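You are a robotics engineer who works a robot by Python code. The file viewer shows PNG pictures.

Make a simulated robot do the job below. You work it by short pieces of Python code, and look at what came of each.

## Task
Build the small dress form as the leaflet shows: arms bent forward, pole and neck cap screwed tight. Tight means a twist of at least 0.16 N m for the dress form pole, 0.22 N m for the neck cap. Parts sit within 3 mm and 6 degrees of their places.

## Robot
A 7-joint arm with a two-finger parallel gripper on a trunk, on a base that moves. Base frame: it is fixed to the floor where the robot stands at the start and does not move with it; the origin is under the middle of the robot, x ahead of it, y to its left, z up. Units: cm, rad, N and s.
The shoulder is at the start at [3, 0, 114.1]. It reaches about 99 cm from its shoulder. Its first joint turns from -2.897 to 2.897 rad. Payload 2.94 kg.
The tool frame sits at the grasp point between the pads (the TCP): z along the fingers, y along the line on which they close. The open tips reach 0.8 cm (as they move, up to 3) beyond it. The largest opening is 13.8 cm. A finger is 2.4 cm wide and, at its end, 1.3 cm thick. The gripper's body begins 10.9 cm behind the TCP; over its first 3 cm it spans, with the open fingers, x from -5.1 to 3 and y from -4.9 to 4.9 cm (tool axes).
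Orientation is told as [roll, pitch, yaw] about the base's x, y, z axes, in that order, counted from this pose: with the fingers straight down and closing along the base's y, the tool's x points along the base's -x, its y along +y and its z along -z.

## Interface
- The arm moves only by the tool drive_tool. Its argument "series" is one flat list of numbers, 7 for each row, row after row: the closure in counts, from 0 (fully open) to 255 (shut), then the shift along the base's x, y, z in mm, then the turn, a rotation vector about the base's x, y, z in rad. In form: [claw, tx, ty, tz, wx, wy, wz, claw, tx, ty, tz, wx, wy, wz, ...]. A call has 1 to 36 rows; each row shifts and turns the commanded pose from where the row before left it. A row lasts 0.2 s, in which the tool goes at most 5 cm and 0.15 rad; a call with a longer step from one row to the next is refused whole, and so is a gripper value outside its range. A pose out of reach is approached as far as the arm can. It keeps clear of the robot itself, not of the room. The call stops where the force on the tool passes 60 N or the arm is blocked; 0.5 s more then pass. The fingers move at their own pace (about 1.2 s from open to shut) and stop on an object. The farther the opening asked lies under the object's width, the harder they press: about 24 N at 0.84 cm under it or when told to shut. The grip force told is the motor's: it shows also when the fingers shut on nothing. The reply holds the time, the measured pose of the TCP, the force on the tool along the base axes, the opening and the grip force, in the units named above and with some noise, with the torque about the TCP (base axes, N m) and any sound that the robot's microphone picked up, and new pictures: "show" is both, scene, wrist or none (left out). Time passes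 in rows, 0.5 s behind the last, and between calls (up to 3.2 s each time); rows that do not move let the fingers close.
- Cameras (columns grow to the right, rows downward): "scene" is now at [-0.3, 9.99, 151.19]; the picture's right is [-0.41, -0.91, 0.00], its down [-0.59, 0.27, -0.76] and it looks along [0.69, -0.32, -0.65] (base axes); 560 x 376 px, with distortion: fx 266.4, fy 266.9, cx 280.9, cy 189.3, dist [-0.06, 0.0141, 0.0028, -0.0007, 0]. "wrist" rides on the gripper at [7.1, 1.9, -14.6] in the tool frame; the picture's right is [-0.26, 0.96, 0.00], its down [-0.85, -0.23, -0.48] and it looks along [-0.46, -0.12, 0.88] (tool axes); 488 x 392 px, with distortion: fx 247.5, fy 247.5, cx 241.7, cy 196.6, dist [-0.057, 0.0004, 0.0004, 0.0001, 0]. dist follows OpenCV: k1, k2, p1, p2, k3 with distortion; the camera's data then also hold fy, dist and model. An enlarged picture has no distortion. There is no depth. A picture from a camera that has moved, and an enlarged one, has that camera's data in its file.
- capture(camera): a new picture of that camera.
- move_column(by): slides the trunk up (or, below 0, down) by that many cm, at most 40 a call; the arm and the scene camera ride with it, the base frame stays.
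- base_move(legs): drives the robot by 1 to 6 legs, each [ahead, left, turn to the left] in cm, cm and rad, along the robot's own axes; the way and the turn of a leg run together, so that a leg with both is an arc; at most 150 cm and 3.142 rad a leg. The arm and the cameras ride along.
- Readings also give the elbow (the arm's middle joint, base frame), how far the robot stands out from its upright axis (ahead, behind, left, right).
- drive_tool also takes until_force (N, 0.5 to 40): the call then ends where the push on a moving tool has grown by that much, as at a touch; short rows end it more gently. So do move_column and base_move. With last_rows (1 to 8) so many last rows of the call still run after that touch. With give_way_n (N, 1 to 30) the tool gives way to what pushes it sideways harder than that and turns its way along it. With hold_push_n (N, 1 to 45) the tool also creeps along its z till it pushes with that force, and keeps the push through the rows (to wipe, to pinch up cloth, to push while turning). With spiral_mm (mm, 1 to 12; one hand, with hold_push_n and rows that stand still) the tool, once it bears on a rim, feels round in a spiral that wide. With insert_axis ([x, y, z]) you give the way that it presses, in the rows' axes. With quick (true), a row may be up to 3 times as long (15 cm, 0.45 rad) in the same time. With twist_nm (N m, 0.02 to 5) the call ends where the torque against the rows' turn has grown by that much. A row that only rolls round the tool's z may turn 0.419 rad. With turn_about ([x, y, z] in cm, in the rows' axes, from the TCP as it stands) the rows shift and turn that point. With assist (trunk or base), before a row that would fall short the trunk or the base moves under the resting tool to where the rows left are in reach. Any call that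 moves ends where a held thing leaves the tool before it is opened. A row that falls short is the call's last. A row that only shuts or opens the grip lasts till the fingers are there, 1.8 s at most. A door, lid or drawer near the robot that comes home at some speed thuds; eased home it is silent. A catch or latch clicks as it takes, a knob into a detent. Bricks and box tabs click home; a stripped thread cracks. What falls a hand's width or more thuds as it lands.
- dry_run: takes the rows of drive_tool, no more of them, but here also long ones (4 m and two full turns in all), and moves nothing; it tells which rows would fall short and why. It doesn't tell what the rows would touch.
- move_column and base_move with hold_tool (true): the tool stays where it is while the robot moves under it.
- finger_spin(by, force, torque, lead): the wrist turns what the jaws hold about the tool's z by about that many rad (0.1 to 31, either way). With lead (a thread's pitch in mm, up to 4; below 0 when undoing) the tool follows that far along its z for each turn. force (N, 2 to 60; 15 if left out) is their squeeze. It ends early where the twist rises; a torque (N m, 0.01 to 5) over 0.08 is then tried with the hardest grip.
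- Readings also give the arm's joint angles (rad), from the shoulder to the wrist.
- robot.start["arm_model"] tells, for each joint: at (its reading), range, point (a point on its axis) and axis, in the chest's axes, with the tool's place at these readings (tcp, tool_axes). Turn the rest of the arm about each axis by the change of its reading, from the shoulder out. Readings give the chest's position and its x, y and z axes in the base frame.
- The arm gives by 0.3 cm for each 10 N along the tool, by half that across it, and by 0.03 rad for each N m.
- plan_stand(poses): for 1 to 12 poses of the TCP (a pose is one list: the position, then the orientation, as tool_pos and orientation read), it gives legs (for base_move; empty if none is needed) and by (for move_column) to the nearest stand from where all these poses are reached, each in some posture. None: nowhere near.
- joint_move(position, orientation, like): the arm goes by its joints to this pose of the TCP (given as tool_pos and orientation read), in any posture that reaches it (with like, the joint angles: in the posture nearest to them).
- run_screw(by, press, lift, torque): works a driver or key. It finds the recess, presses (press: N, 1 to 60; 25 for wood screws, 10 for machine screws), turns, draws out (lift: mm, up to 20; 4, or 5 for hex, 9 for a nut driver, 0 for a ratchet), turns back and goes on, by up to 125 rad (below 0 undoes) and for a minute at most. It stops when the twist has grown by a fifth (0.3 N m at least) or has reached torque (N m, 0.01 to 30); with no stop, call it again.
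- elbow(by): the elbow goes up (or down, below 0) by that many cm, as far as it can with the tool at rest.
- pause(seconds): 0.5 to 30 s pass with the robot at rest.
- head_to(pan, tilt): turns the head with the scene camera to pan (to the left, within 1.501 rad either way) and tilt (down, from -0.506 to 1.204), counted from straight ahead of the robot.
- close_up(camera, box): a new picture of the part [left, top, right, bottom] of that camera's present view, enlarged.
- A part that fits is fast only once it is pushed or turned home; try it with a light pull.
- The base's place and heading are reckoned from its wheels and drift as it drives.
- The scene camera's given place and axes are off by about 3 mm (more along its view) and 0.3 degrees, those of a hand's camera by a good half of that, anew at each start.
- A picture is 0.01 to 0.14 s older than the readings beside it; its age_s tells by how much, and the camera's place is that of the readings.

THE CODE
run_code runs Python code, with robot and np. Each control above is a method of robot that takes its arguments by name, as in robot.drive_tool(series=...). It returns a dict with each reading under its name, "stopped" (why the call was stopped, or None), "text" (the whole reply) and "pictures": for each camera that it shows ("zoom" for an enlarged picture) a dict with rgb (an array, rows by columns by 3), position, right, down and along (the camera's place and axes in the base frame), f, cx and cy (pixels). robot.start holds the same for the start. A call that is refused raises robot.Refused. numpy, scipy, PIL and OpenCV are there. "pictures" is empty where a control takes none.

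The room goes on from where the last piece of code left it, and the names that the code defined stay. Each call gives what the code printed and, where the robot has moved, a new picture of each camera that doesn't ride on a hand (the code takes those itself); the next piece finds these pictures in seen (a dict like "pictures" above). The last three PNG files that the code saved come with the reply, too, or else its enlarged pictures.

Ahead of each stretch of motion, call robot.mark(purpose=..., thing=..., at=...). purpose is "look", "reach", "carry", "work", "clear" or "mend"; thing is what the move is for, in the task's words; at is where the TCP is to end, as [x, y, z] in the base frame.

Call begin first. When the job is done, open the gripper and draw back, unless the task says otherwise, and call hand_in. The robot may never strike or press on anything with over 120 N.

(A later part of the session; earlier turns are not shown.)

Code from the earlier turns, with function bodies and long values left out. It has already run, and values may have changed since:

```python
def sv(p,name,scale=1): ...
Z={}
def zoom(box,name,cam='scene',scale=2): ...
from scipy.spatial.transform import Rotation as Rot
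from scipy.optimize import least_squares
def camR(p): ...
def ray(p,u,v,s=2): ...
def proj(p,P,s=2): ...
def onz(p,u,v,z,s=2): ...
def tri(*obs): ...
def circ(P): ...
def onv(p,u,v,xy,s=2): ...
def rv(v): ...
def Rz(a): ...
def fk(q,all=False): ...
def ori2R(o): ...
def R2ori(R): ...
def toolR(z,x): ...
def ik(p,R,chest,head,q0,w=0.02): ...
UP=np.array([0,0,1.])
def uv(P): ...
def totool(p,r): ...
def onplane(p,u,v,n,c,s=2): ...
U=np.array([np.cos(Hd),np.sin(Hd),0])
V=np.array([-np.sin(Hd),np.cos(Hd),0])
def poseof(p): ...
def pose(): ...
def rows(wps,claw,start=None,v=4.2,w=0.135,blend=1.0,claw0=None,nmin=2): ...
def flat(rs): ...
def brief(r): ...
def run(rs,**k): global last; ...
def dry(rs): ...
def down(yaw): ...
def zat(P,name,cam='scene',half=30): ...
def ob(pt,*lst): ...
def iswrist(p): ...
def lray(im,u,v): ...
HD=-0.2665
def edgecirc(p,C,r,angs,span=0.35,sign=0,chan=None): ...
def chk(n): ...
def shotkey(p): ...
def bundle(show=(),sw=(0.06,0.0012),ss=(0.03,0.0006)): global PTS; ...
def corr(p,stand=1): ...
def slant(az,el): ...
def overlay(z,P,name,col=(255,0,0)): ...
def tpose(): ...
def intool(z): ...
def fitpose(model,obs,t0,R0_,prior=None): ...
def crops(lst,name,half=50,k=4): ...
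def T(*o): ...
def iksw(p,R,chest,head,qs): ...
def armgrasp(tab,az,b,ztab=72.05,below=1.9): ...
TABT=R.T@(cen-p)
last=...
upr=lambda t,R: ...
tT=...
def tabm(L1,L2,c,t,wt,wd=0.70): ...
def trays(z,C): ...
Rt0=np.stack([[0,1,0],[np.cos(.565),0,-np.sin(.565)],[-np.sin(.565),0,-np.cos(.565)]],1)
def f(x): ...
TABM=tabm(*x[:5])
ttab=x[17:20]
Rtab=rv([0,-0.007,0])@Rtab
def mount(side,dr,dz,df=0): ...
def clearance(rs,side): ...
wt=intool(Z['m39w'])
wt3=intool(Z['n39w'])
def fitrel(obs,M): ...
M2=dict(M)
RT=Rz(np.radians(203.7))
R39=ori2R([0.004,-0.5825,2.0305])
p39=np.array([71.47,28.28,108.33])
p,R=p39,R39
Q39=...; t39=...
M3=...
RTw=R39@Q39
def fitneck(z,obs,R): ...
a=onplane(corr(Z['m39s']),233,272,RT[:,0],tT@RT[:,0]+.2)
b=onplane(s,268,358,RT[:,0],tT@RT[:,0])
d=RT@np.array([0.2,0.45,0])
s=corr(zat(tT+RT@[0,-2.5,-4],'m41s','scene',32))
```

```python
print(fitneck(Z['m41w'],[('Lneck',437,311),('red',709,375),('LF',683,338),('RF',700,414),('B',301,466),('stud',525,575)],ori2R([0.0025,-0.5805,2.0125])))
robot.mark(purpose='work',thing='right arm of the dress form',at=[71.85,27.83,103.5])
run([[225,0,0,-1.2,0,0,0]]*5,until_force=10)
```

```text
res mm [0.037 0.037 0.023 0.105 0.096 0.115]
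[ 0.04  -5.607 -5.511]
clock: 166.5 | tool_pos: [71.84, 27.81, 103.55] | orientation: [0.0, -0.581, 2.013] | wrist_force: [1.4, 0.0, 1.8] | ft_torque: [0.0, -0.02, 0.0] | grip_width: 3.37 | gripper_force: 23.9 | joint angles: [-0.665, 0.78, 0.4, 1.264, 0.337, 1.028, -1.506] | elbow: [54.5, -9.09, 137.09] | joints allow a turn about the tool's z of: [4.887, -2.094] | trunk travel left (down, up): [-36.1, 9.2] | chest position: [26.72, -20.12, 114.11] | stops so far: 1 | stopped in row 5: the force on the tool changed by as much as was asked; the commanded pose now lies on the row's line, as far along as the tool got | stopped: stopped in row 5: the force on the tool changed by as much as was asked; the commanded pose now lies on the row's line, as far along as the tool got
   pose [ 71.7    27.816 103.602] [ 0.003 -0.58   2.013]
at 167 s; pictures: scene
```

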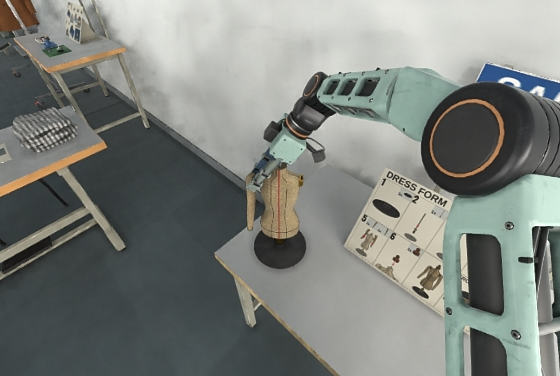

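```python
p,R=pose()
robot.mark(purpose='clear',thing='right arm of the dress form',at=[float(x) for x in p+UP*11])
run([[160,0,0,0,0,0,0]]+rows([(p+UP*11,None)],160))
s=corr(zat(tT+RT@[0,-2.5,-9],'m42s','scene',42));s2=corr(zat(tT+RT@[0,-6,-4.3],'n42s','scene',12));w=corr(zat(tT+RT@[0,-6,-4],'m42w','wrist',32))
```

```text
clock: 168.6 | tool_pos: [71.67, 27.84, 114.62] | orientation: [0.002, -0.577, 2.013] | wrist_force: [-0.7, 0.0, 0.2] | ft_torque: [-0.01, 0.02, 0.03] | grip_width: 5.1 | gripper_force: 0.0 | joint angles: [-0.682, 0.696, 0.408, 1.082, 0.312, 1.257, -1.379] | elbow: [52.43, -9.37, 139.62] | joints allow a turn about the tool's z of: [4.538, -2.094] | trunk travel left (down, up): [-36.1, 9.2] | chest position: [26.73, -20.11, 114.11] | stops so far: 1 | stopped: None
   pose [ 71.825  27.845 114.496] [ 0.003 -0.576  2.011]
at 169 s; pictures: scene, m42s.png, n42s.png, m42w.png
```

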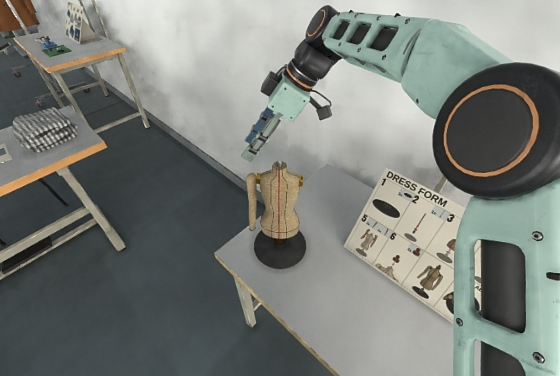

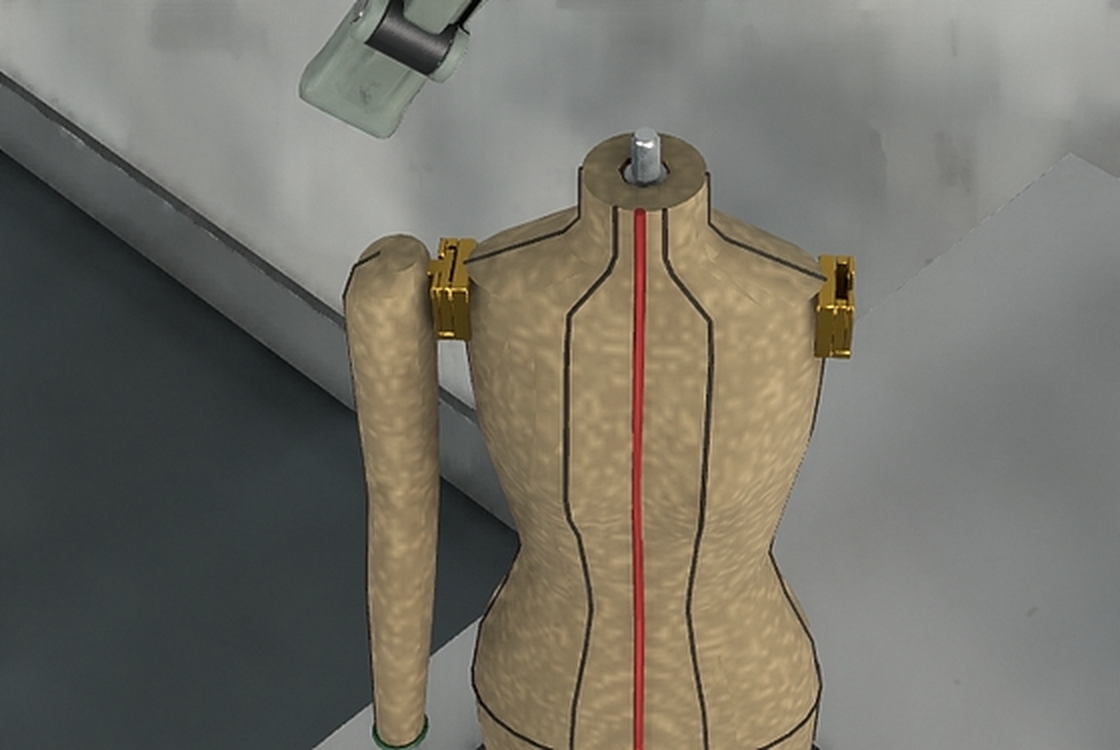

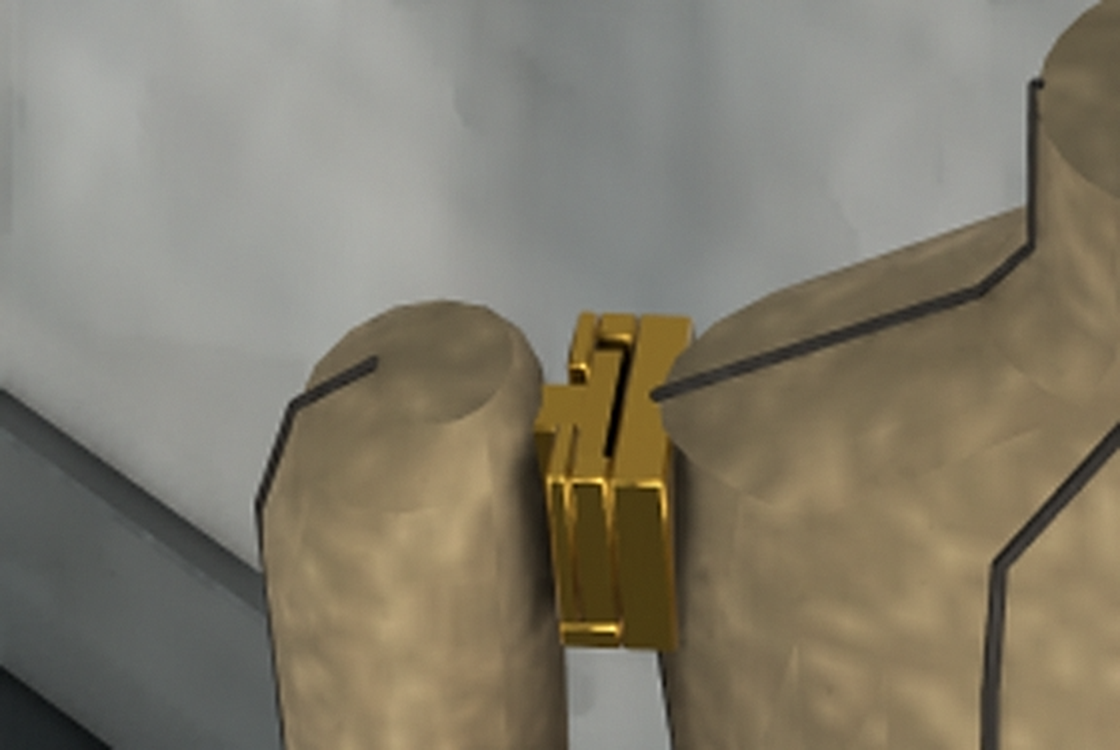

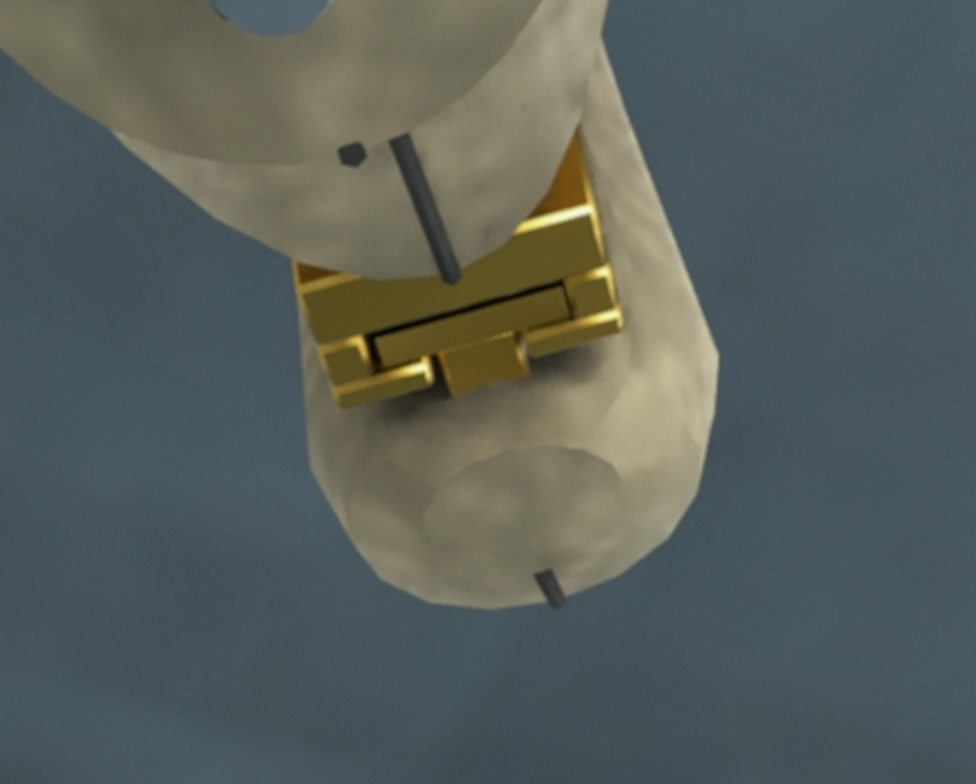

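```python
ODO=np.array([0.45,0.0,0])
G1,RA1=armgrasp(PTS['tab1']+ODO,np.radians(7),np.radians(30));print(G1)
p,R=pose()
wp=[(U*62+V*28+UP*116,slant(np.radians(100),np.radians(70))@Rz(np.pi)),(U*64+V*-8+UP*108,slant(np.radians(222),np.radians(72))),(G1+UP*21,slant(np.radians(190),np.radians(40))),(G1+UP*13,RA1)]
print([R2ori(w_[1]) for w_ in wp])
rs=rows(wp,145);dry(rs)
LE=[T(('p2w',702,221),('torso1',738,243),('t23w',404,621))[0]+ODO,T(('pole1',246,138),('pole',378,157),('W2',473,465))[0]+ODO,T(('wpole1',836,515),('p2w',410,525))[0]+ODO];print(LE)
LP=np.array([a+(b-a)*t+V*k for a,b in ((LE[0],LE[1]),(LE[1],LE[2])) for t in np.linspace(0,1,30) for k in np.linspace(0,42,22)])
def sim(rs,q,chest):
    p,R=fk(q);p=chest+Rz(HD)@p;R=Rz(HD)@R;out=[]
    for r in rs:
        p=p+np.array(r[1:4])/10;R=rv(r[4:])@R;q,e=ik(p,R,chest,HD,q,0.01);out.append(leafdist(q,chest))
    return q,out
def leafdist(q,chest):
    a,B,pts,axs=fk(q,True);L=np.array([x+(y-x)*t for x,y in ((pts[3],pts[5]),(pts[5],a)) for t in np.linspace(0,1,25)])@Rz(HD).T+chest
    return round(float(np.linalg.norm(L[:,None]-LP[None],axis=2).min()),1)
ch=np.array(last['chest position']);HD=-0.268
q,o=sim(rs,np.array(last['joint angles']),ch);print(q,o)
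q,o=sim([[0,0,0,-10,0,0,0]]*6,q,ch-UP*7);print(q,o)
```

```text
[ 64.535 -54.136  74.839]
[array([-0.   , -0.349,  1.745]), array([0.   , 0.314, 0.733]), array([-0.   ,  0.873,  0.175]), array([-0.   ,  1.047,  0.122])]
25 every row is in reach
[array([ 72.657, -37.693,  72.265]), array([ 86.966, -41.691,  98.476]), array([ 90.975, -42.834,  72.415])]
[ 0.094  1.325 -0.268  0.914 -0.322  1.788 -0.602] [41.4, 40.4, 39.1, 38.2, 37.6, 37.0, 36.3, 35.7, 35.1, 34.5, 33.8, 33.2, 32.6, 31.8, 30.2, 28.1, 26.0, 24.1, 21.5, 19.0, 16.9, 15.6, 12.9, 10.6, 9.4]
[ 0.111  1.468 -0.256  0.794 -0.307  1.772 -0.574] [7.2, 7.1, 7.0, 6.9, 6.8, 6.7]
at 169 s; pictures: scene
```

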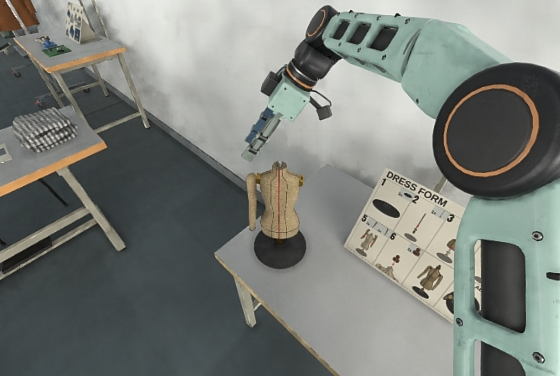

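```python
qq=np.array([-0.105, 0.89, -0.051, 1.986, 0.792, 1.042, 0.195]);a,B,pts,axs=fk(qq,True);Wp=np.array([29.53,-11.46,114.13])+Rz(HD)@pts[5];Ax=Rz(HD)@axs[4]
for q_ in [(915,130),(1085,245),(1110,5),(1118,215),(860,150),(1020,310)]:
    o,d=ray(corr(Z['d1']),*q_);n=np.cross(d,Ax);print(q_,round(float((o-Wp)@n/np.linalg.norm(n)),2),round(float(np.linalg.norm(np.cross(Wp-o,d))),2))
for dz,low in ((13,0),(6,7),(0,7)):
  for q3 in (-.25,0.1,0.3,0.6):
    def f(q):
        a,B=fk(q);return np.r_[(ch-UP*low+Rz(HD)@a-G1-UP*dz)/10,Rot.from_matrix(Rz(HD)@B@RA1.T).as_rotvec()*2,q[2]-q3]
    q=least_squares(f,[.1,1.4,q3,.8,-.4,1.8,-.5]).x;print(dz,q,leafdist(q,ch-UP*low))
```

```text
(915, 130) 3.57 3.92
(1085, 245) -3.01 4.19
(1110, 5) 2.99 10.34
(1118, 215) -2.6 5.18
(860, 150) 4.27 4.29
(1020, 310) -4.11 4.13
13 [ 0.104  1.332 -0.25   0.898 -0.337  1.797 -0.591] 9.4
13 [ 0.256  1.321  0.1    0.898 -0.612  1.867 -0.451] 9.7
13 [ 0.341  1.337  0.3    0.898 -0.768  1.922 -0.38 ] 9.9
13 [ 0.461  1.394  0.6    0.898 -1.006  2.026 -0.288] 9.9
6 [ 0.104  1.332 -0.25   0.898 -0.337  1.797 -0.591] 7.4
6 [ 0.256  1.321  0.1    0.898 -0.612  1.867 -0.451] 8.2
6 [ 0.341  1.337  0.3    0.898 -0.768  1.922 -0.38 ] 8.6
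6 [ 0.461  1.394  0.6    0.898 -1.006  2.026 -0.288] 9.0
0 [ 0.116  1.477 -0.25   0.775 -0.313  1.782 -0.569] 6.7
0 [ 0.251  1.467  0.1    0.775 -0.618  1.844 -0.442] 7.7
0 [ 0.327  1.483  0.3    0.775 -0.791  1.896 -0.379] 8.2
0 [ 0.433  1.534  0.6    0.775 -1.055  1.992 -0.301] 8.9
at 169 s; pictures: none, as the robot has not moved
```

```python
robot.mark(purpose='reach',thing='left arm of the dress form',at=[float(x) for x in G1])
run(rs)
ch=np.array(last['chest position']);q=np.array(last['joint angles']);print(leafdist(q,ch),sim([[0,0,0,-10,0,0,0]]*6,q,ch-UP*7))
W=robot.capture(camera='wrist')['pictures']['wrist'];sv(W,'w.png',2)
w=corr(zat(PTS['tab1']+ODO-[3,0,0],'a43w','wrist',60));zoom([380,200,560,376],'d')
```

```text
clock: 174.1 | tool_pos: [64.44, -54.06, 87.79] | orientation: [-0.003, 1.045, 0.119] | wrist_force: [-1.3, 0.4, 0.2] | ft_torque: [0.01, -0.01, -0.04] | grip_width: 5.88 | gripper_force: 0.1 | joint angles: [0.089, 1.332, -0.278, 0.906, -0.312, 1.789, -0.599] | elbow: [62.64, -34.58, 119.18] | joints allow a turn about the tool's z of: [4.014, -2.618] | trunk travel left (down, up): [-36.1, 9.2] | chest position: [26.71, -20.1, 114.09] | stops so far: 1 | stopped: None
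   pose [ 64.452 -54.06   87.854] [-0.008  1.046  0.116]
9.2 (array([ 0.107,  1.476, -0.266,  0.784, -0.296,  1.775, -0.572]), [7.0, 7.0, 6.8, 6.7, 6.7, 6.5])
at 174 s; pictures: scene, w.png, a43w.png, d.png
```

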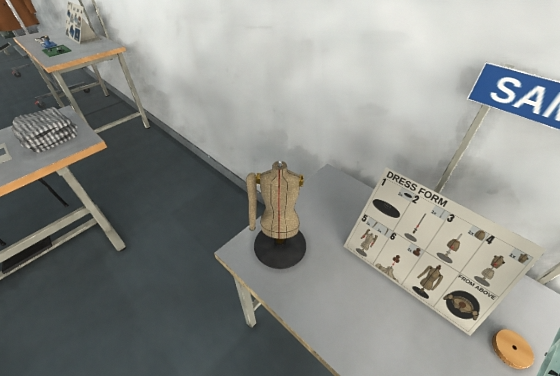

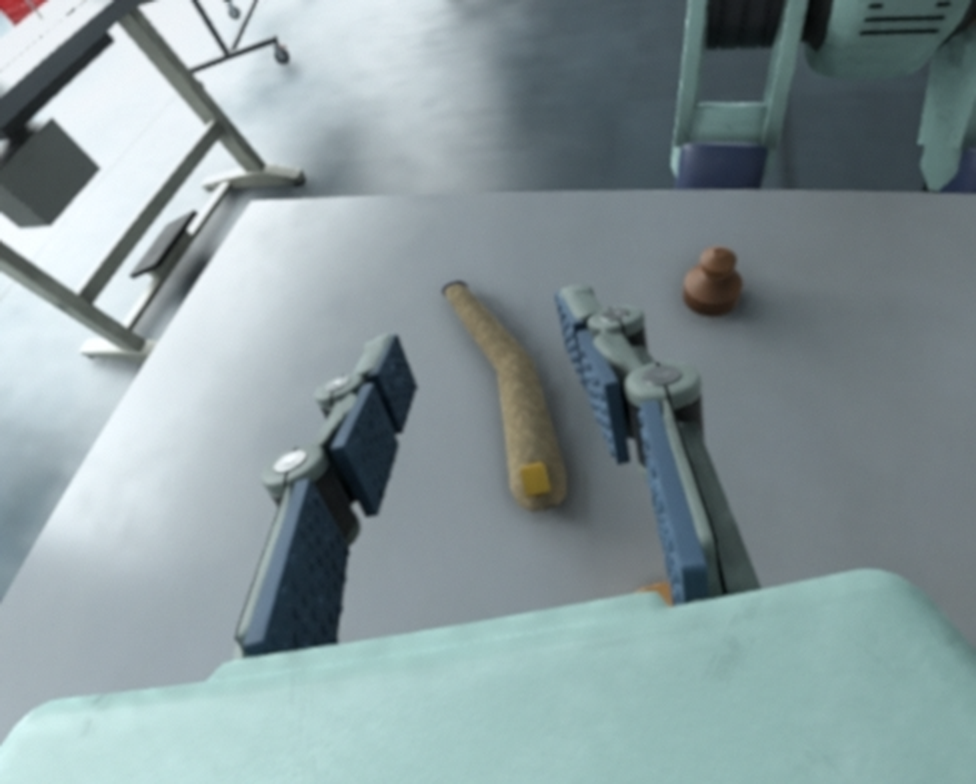

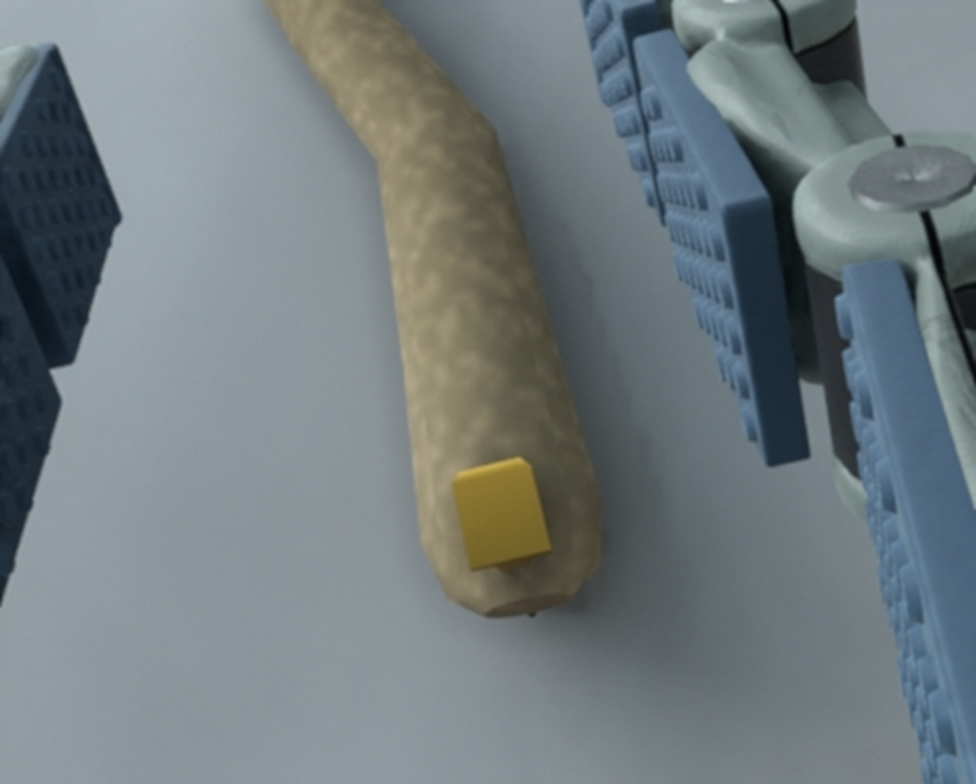

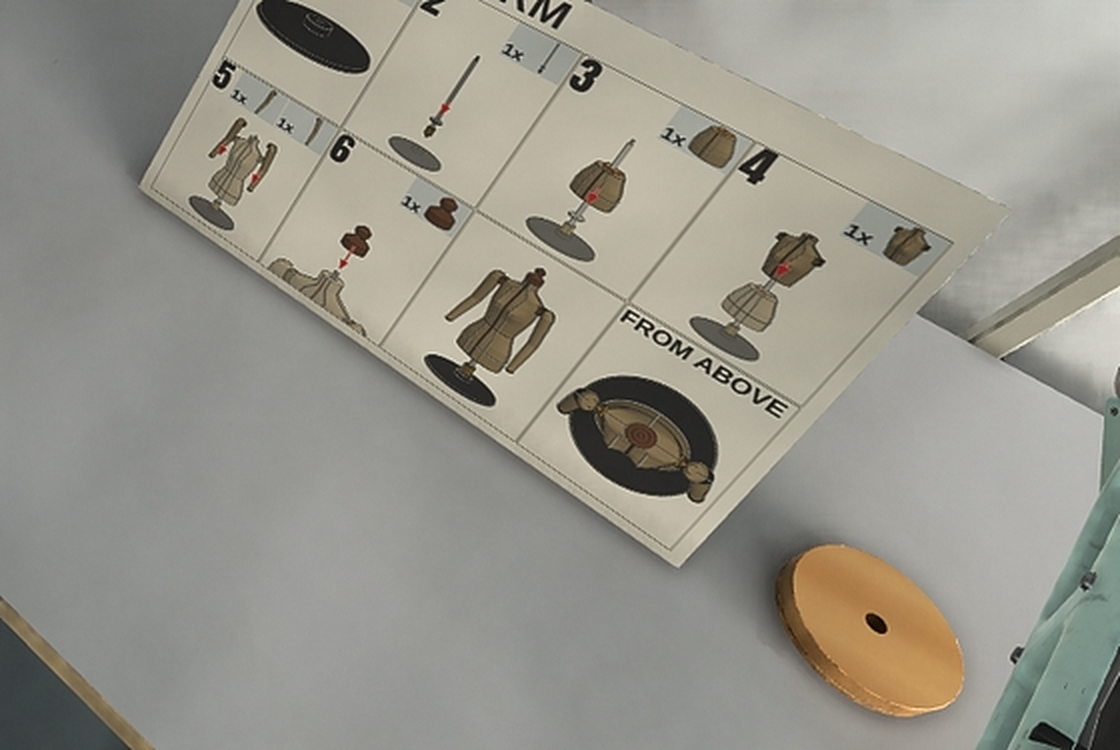

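```python
print(onz(w,501,513,75.25),onz(corr(Z['d']),678,568,72.2),LE[0])
last=robot.move_column(by=-7);brief(last)
p,R=pose();c=onz(w,501,513,75.25)
w=corr(zat(c,'b44w','wrist',16));zoom([380,180,560,376],'d');zat(PTS['cap']+ODO-UP*2,'c44w','wrist',32)
```

```text
[ 63.513 -54.101  75.25 ] [ 72.439 -37.773  72.2  ] [ 72.657 -37.693  72.265]
clock: 175.4 | tool_pos: [64.48, -54.07, 80.88] | orientation: [0.0, 1.041, 0.123] | wrist_force: [0.7, 0.3, 0.3] | ft_torque: [0.02, -0.05, -0.01] | grip_width: 5.88 | gripper_force: 0.1 | joint angles: [0.082, 1.325, -0.288, 0.911, -0.305, 1.785, -0.606] | elbow: [62.85, -34.2, 112.38] | trunk travel left (down, up): [-29.1, 16.2] | chest position: [26.61, -20.18, 106.88] | stops so far: 1 | stopped: None
at 175 s; pictures: scene, b44w.png, d.png, c44w.png
```

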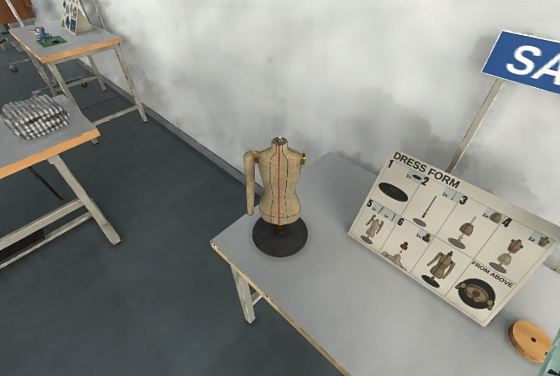

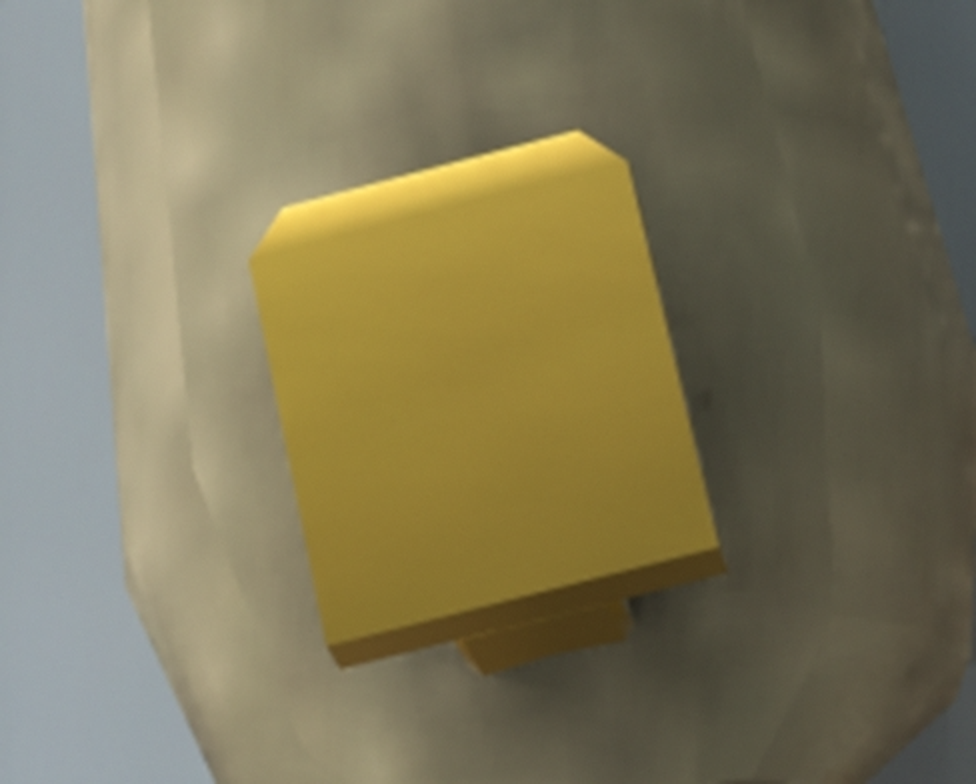

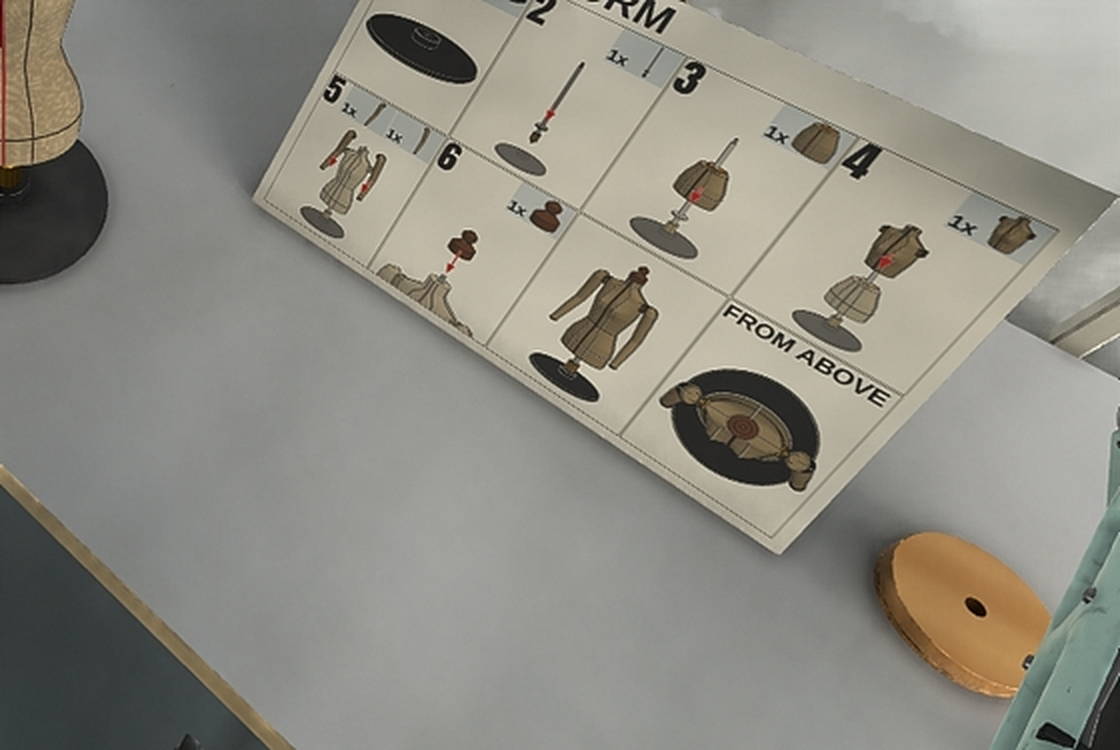

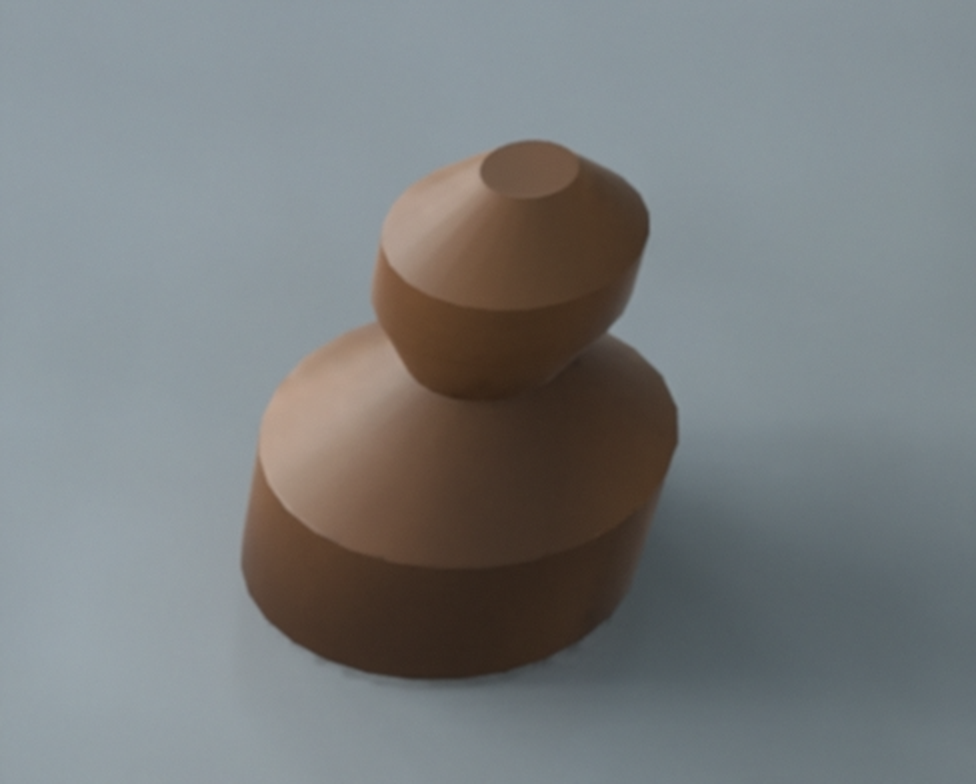

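```python
def fittab(z,C,Rp,sig=(0.02,0.05,0.05)):
    wi=intool(z);rr=trays(wi,C)
    def f(x):
        Q=Rp@rv(x[3:]);return np.r_[np.concatenate([np.cross(x[:3]+Q@m-o,d)/0.005 for m,(o,d) in zip(TABM,rr)]),x[3:]/np.array(sig)]
    so=least_squares(f,np.zeros(6));print('tab fit',2*so.cost,so.x);return so.x[:3],Rp@rv(so.x[3:])
C44=[(328,647),(719,545),(250,262),(629,163),(281,209),(578,130),(341,669),(726,571)]
t_,Q_=fittab(Z['b44w'],C44,Rt0)
pp=(p+np.array(last['tool_pos']))/2;cen=pp+R@(t_+Q_@[0,0,-.85]);u_=R@Q_[:,2];print(cen,np.degrees(np.arctan2(u_[1],u_[0])),u_)
G1,RA1=armgrasp(cen,np.radians(7.5),np.radians(30),below=1.9);print(G1)
rs=rows([(G1,RA1)],155,start=(pp,slant(np.radians(187),np.radians(30.1))),claw0=145,v=1.5);print(sim(rs,np.array(last['joint angles']),np.array(last['chest position'])))
run(rs,until_force=5)
zoom([60,20,430,317],'a45w','wrist')
```

```text
tab fit 15.979805712329464 [-4.802  0.124  2.895  0.024  0.024  0.016]
[ 63.585 -54.13   75.278] 8.363518256464904 [ 0.988  0.145 -0.061]
[ 64.191 -54.05   74.839]
(array([ 0.094,  1.452, -0.276,  0.828, -0.293,  1.748, -0.576]), [7.1, 6.9, 6.8, 6.6, 6.5, 6.4])
clock: 178.3 | tool_pos: [64.16, -53.92, 74.91] | orientation: [-0.001, 1.045, 0.134] | wrist_force: [0.1, 0.3, 0.2] | ft_torque: [0.06, 0.0, 0.03] | grip_width: 5.26 | gripper_force: 0.0 | joint angles: [0.094, 1.452, -0.274, 0.827, -0.297, 1.751, -0.578] | elbow: [62.96, -34.73, 108.21] | joints allow a turn about the tool's z of: [4.014, -2.618] | trunk travel left (down, up): [-29.1, 16.2] | chest position: [26.61, -20.18, 106.88] | stops so far: 1 | stopped: None
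   pose [ 64.175 -54.002  74.921] [-0.001  1.046  0.133]
at 178 s; pictures: scene, a45w.png
```

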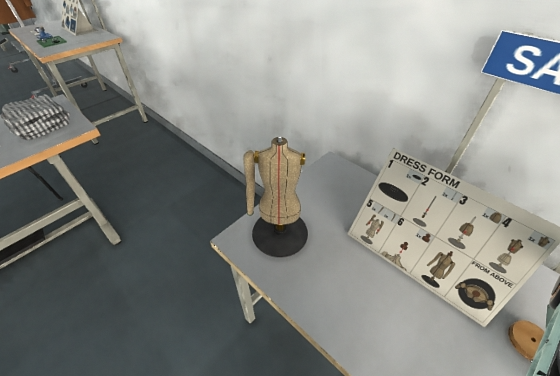

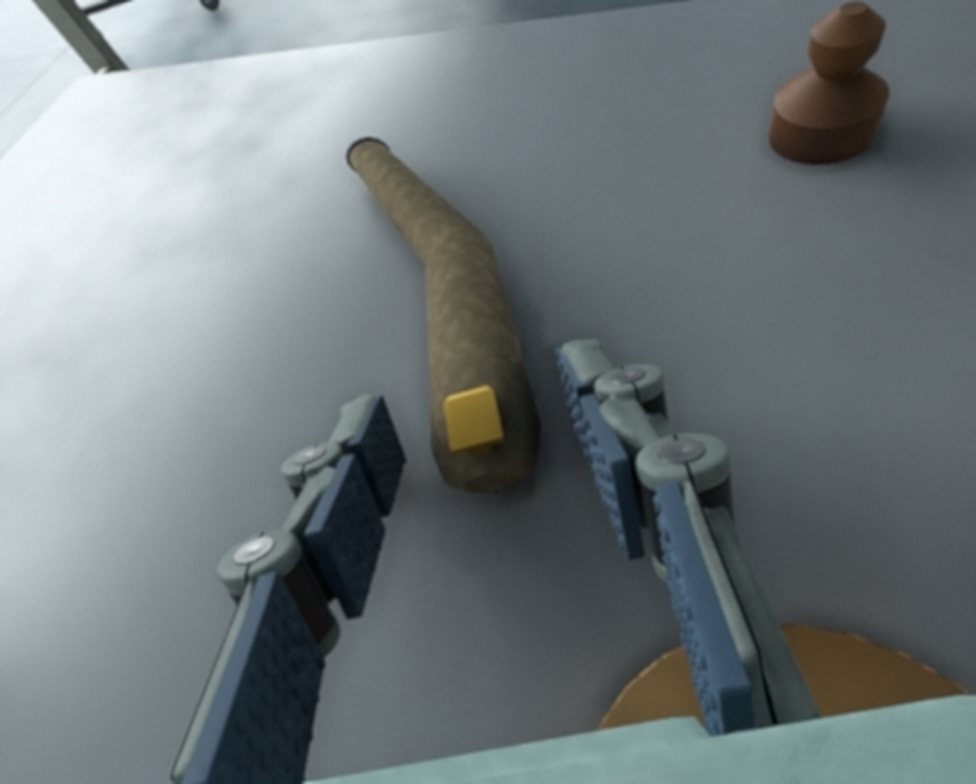

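```python
run([[170,-1.5,-0.4,0,0,0,0],[225,0,0,0,0,0,0],[225,0,0,0,0,0,0]])
p,R=pose();w=corr(zat(p+R@TABT,'b46w','wrist',22));s=corr(zat(tT-UP*6,'t46s','scene',36))
```

```text
clock: 179.1 | tool_pos: [64.07, -54.03, 74.89] | orientation: [-0.001, 1.045, 0.134] | wrist_force: [0.9, 0.6, 0.2] | mean force: [-0.07, -0.05, 0.53] | ft_torque: [-0.03, 0.01, 0.01] | grip_width: 3.36 | gripper_force: 24.0 | joint angles: [0.094, 1.449, -0.276, 0.836, -0.297, 1.745, -0.576] | elbow: [62.9, -34.67, 108.02] | joints allow a turn about the tool's z of: [4.014, -2.618] | trunk travel left (down, up): [-29.1, 16.2] | chest position: [26.61, -20.18, 106.88] | stops so far: 1 | stopped: None
   pose [ 64.129 -54.222  74.868] [-0.004  1.047  0.13 ]
at 179 s; pictures: scene, b46w.png, t46s.png
```

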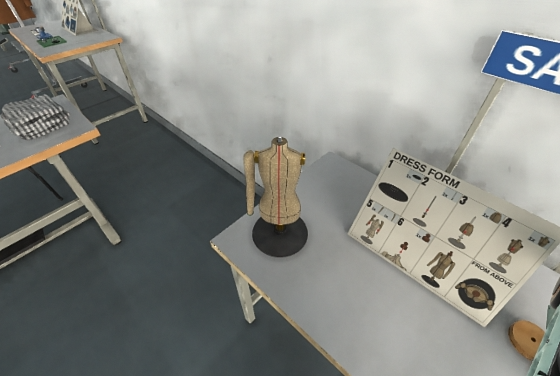

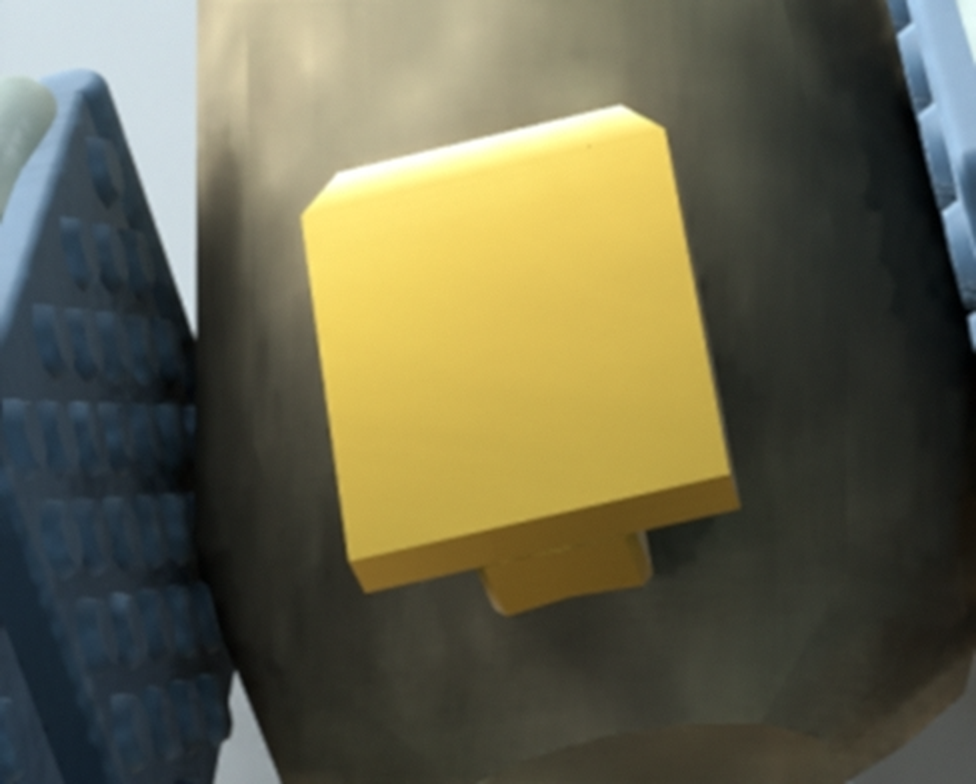

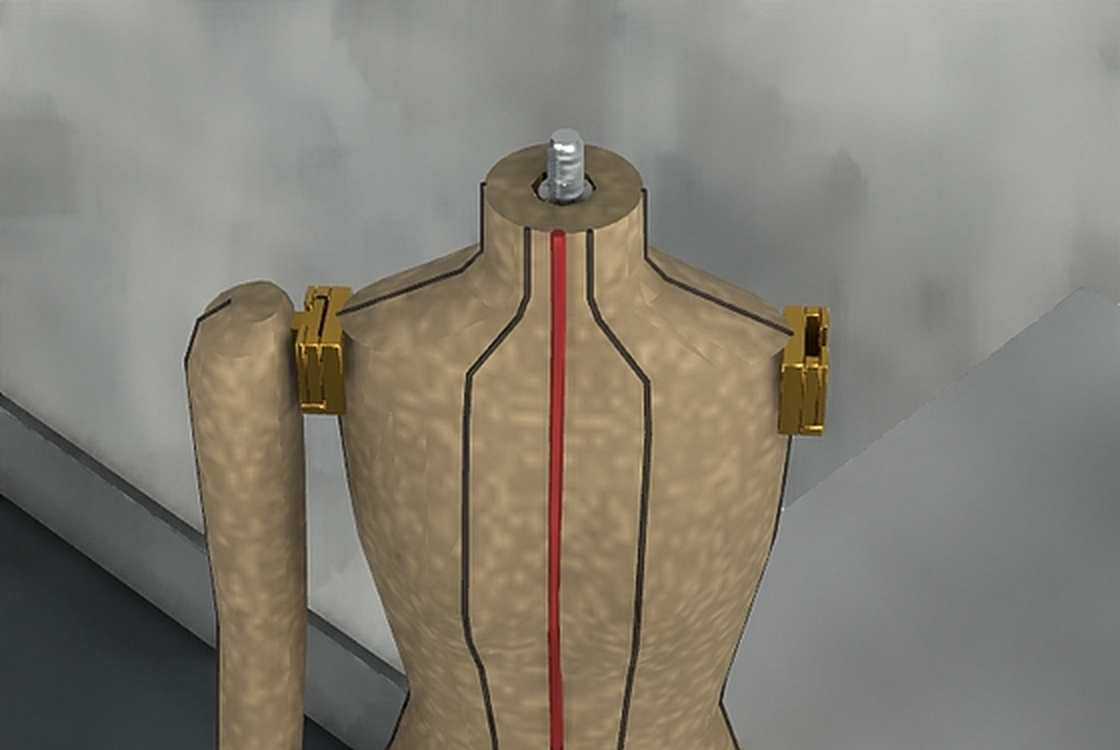

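```python
C46=[(349,561),(729,475),(301,216),(666,129),(335,174),(620,104),(365,593),(740,509)]
ttab,Rtab=fittab(Z['b46w'],C46,Rtab,(0.01,0.03,0.03))
upr=lambda t,R:np.r_[(t[2]-107.85)/0.03,R[:2,2]/0.004]
t2,R2=fitpose(M2,[('Rseam',s,340,313),('Lseam',s,793,334),('Lneck',s,644,190),('Rneck',s,484,184),('neckred',s,558,233),('Lof',s,828,367),('Lob',s,829,307),('Rof',s,298,343),('Rob',s,307,287),('Rbot',s,409,692),('Lbot',s,722,703)],tT,RT,upr)
print(t2,R2[:,2],np.degrees(np.arctan2(R2[1,0],R2[0,0]))%360)
tT=np.array([74.18,22.38,107.85])
pm,Rm=mount('L',0.7,1.69+3.3);print(pm,R2ori(Rm))
wp=[(p+UP*10,RA1),(p+UP*20-U*2,slant(np.radians(185),np.radians(38))),(U*66+V*-12+UP*106,slant(np.radians(165),np.radians(72))),(U*69+V*16+UP*110,ori2R([0,-0.3,-0.9])),(pm+RT@[0,5,0.6],Rm),(pm,Rm)]
rs=rows(wp,225,v=4);print(clearance(rs,'L'));print(sim(rs,np.array(last['joint angles']),np.array(last['chest position'])));d=dry(rs)
```

```text
tab fit 4.4821360310158065 [ 0.198  0.007 -0.499  0.007 -0.002  0.007]
res mm [0.586 0.189 0.26  0.322 0.196 0.035 0.315 0.541 0.574 1.189 0.713]
[ 74.238  22.347 107.868] [0.002 0.    1.   ] 203.93016048326402
[ 76.87   16.255 108.653] [-0.004 -0.583 -1.133]
[64.9, 65.0, 65.1, 65.0, 65.1, 64.7, 62.4, 59.3, 56.4, 53.5, 50.7, 47.8, 44.4, 40.8, 37.1, 33.4, 29.8, 26.2, 22.7, 19.3, 16.0, 12.2, 8.7, 6.4, 5.0, 2.4, 1.0]
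(array([-1.139,  0.93 ,  0.074,  0.575, -0.598,  1.889,  1.938]), [6.6, 7.0, 7.5, 9.4, 12.5, 15.5, 17.2, 18.9, 20.9, 23.2, 25.3, 27.0, 28.5, 28.9, 28.8, 28.7, 28.6, 28.5, 28.4, 28.3, 27.8, 27.0, 26.1, 25.6, 26.3, 28.1, 29.2])
27 every row is in reach
at 179 s; pictures: scene
```

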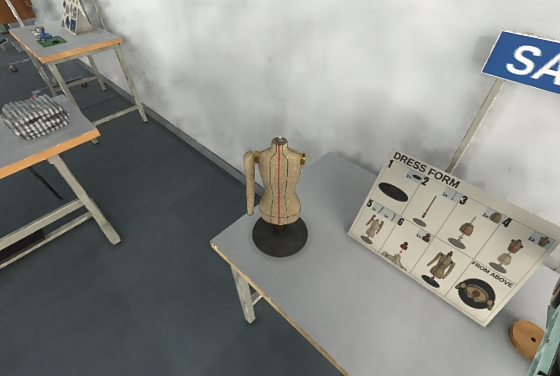

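```python
robot.mark(purpose='carry',thing='left arm of the dress form',at=[float(x) for x in mount('L',0,0)[0]])
last=robot.move_column(by=7);brief(last)
if not last['stopped'] and last['grip_width']>2.8:
    rs=rows(wp,225,v=4);print(sim(rs,np.array(last['joint angles']),np.array(last['chest position'])));d=dry(rs)
    if 'every row is in reach' in d:
        run(rs)
        s=corr(zat(tT+RT@[0,2.5,-4],'m47s','scene',32));w=corr(zat(tT+RT@[0,3,-1.5],'m47w','wrist',75));w3=corr(zat(tT+RT@[0,5.7,-1.7],'n47w','wrist',38))
```

```text
clock: 180.6 | tool_pos: [64.19, -54.02, 81.85] | orientation: [0.001, 1.045, 0.134] | wrist_force: [0.5, 0.5, 0.3] | ft_torque: [0.0, -0.04, -0.01] | grip_width: 3.36 | gripper_force: 23.8 | joint angles: [0.093, 1.45, -0.281, 0.836, -0.291, 1.745, -0.579] | elbow: [62.99, -34.62, 115.17] | trunk travel left (down, up): [-36.1, 9.2] | chest position: [26.75, -20.3, 113.98] | stops so far: 1 | stopped: None
(array([-1.155,  0.899,  0.015,  0.835, -0.527,  1.681,  2.045]), [7.8, 9.2, 12.1, 15.1, 17.0, 18.6, 20.6, 22.8, 25.0, 26.7, 28.3, 28.8, 28.7, 28.6, 28.5, 28.5, 28.4, 28.3, 27.8, 26.9, 26.1, 25.5, 26.2, 28.0, 29.1])
25 every row is in reach
clock: 186.1 | tool_pos: [76.66, 16.16, 108.53] | orientation: [-0.002, -0.578, -1.131] | wrist_force: [-0.7, -0.3, -0.2] | ft_torque: [0.05, 0.02, 0.0] | grip_width: 3.36 | gripper_force: 23.7 | joint angles: [-1.145, 0.887, 0.042, 0.867, -0.545, 1.663, 2.061] | elbow: [48.9, 2.33, 134.18] | joints allow a turn about the tool's z of: [1.047, -5.236] | trunk travel left (down, up): [-36.1, 9.2] | chest position: [26.64, -20.23, 114.21] | stops so far: 1 | stopped: None
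   pose [ 76.672  16.198 108.63 ] [-0.003 -0.578 -1.132]
at 186 s; pictures: scene, m47s.png, m47w.png, n47w.png
```

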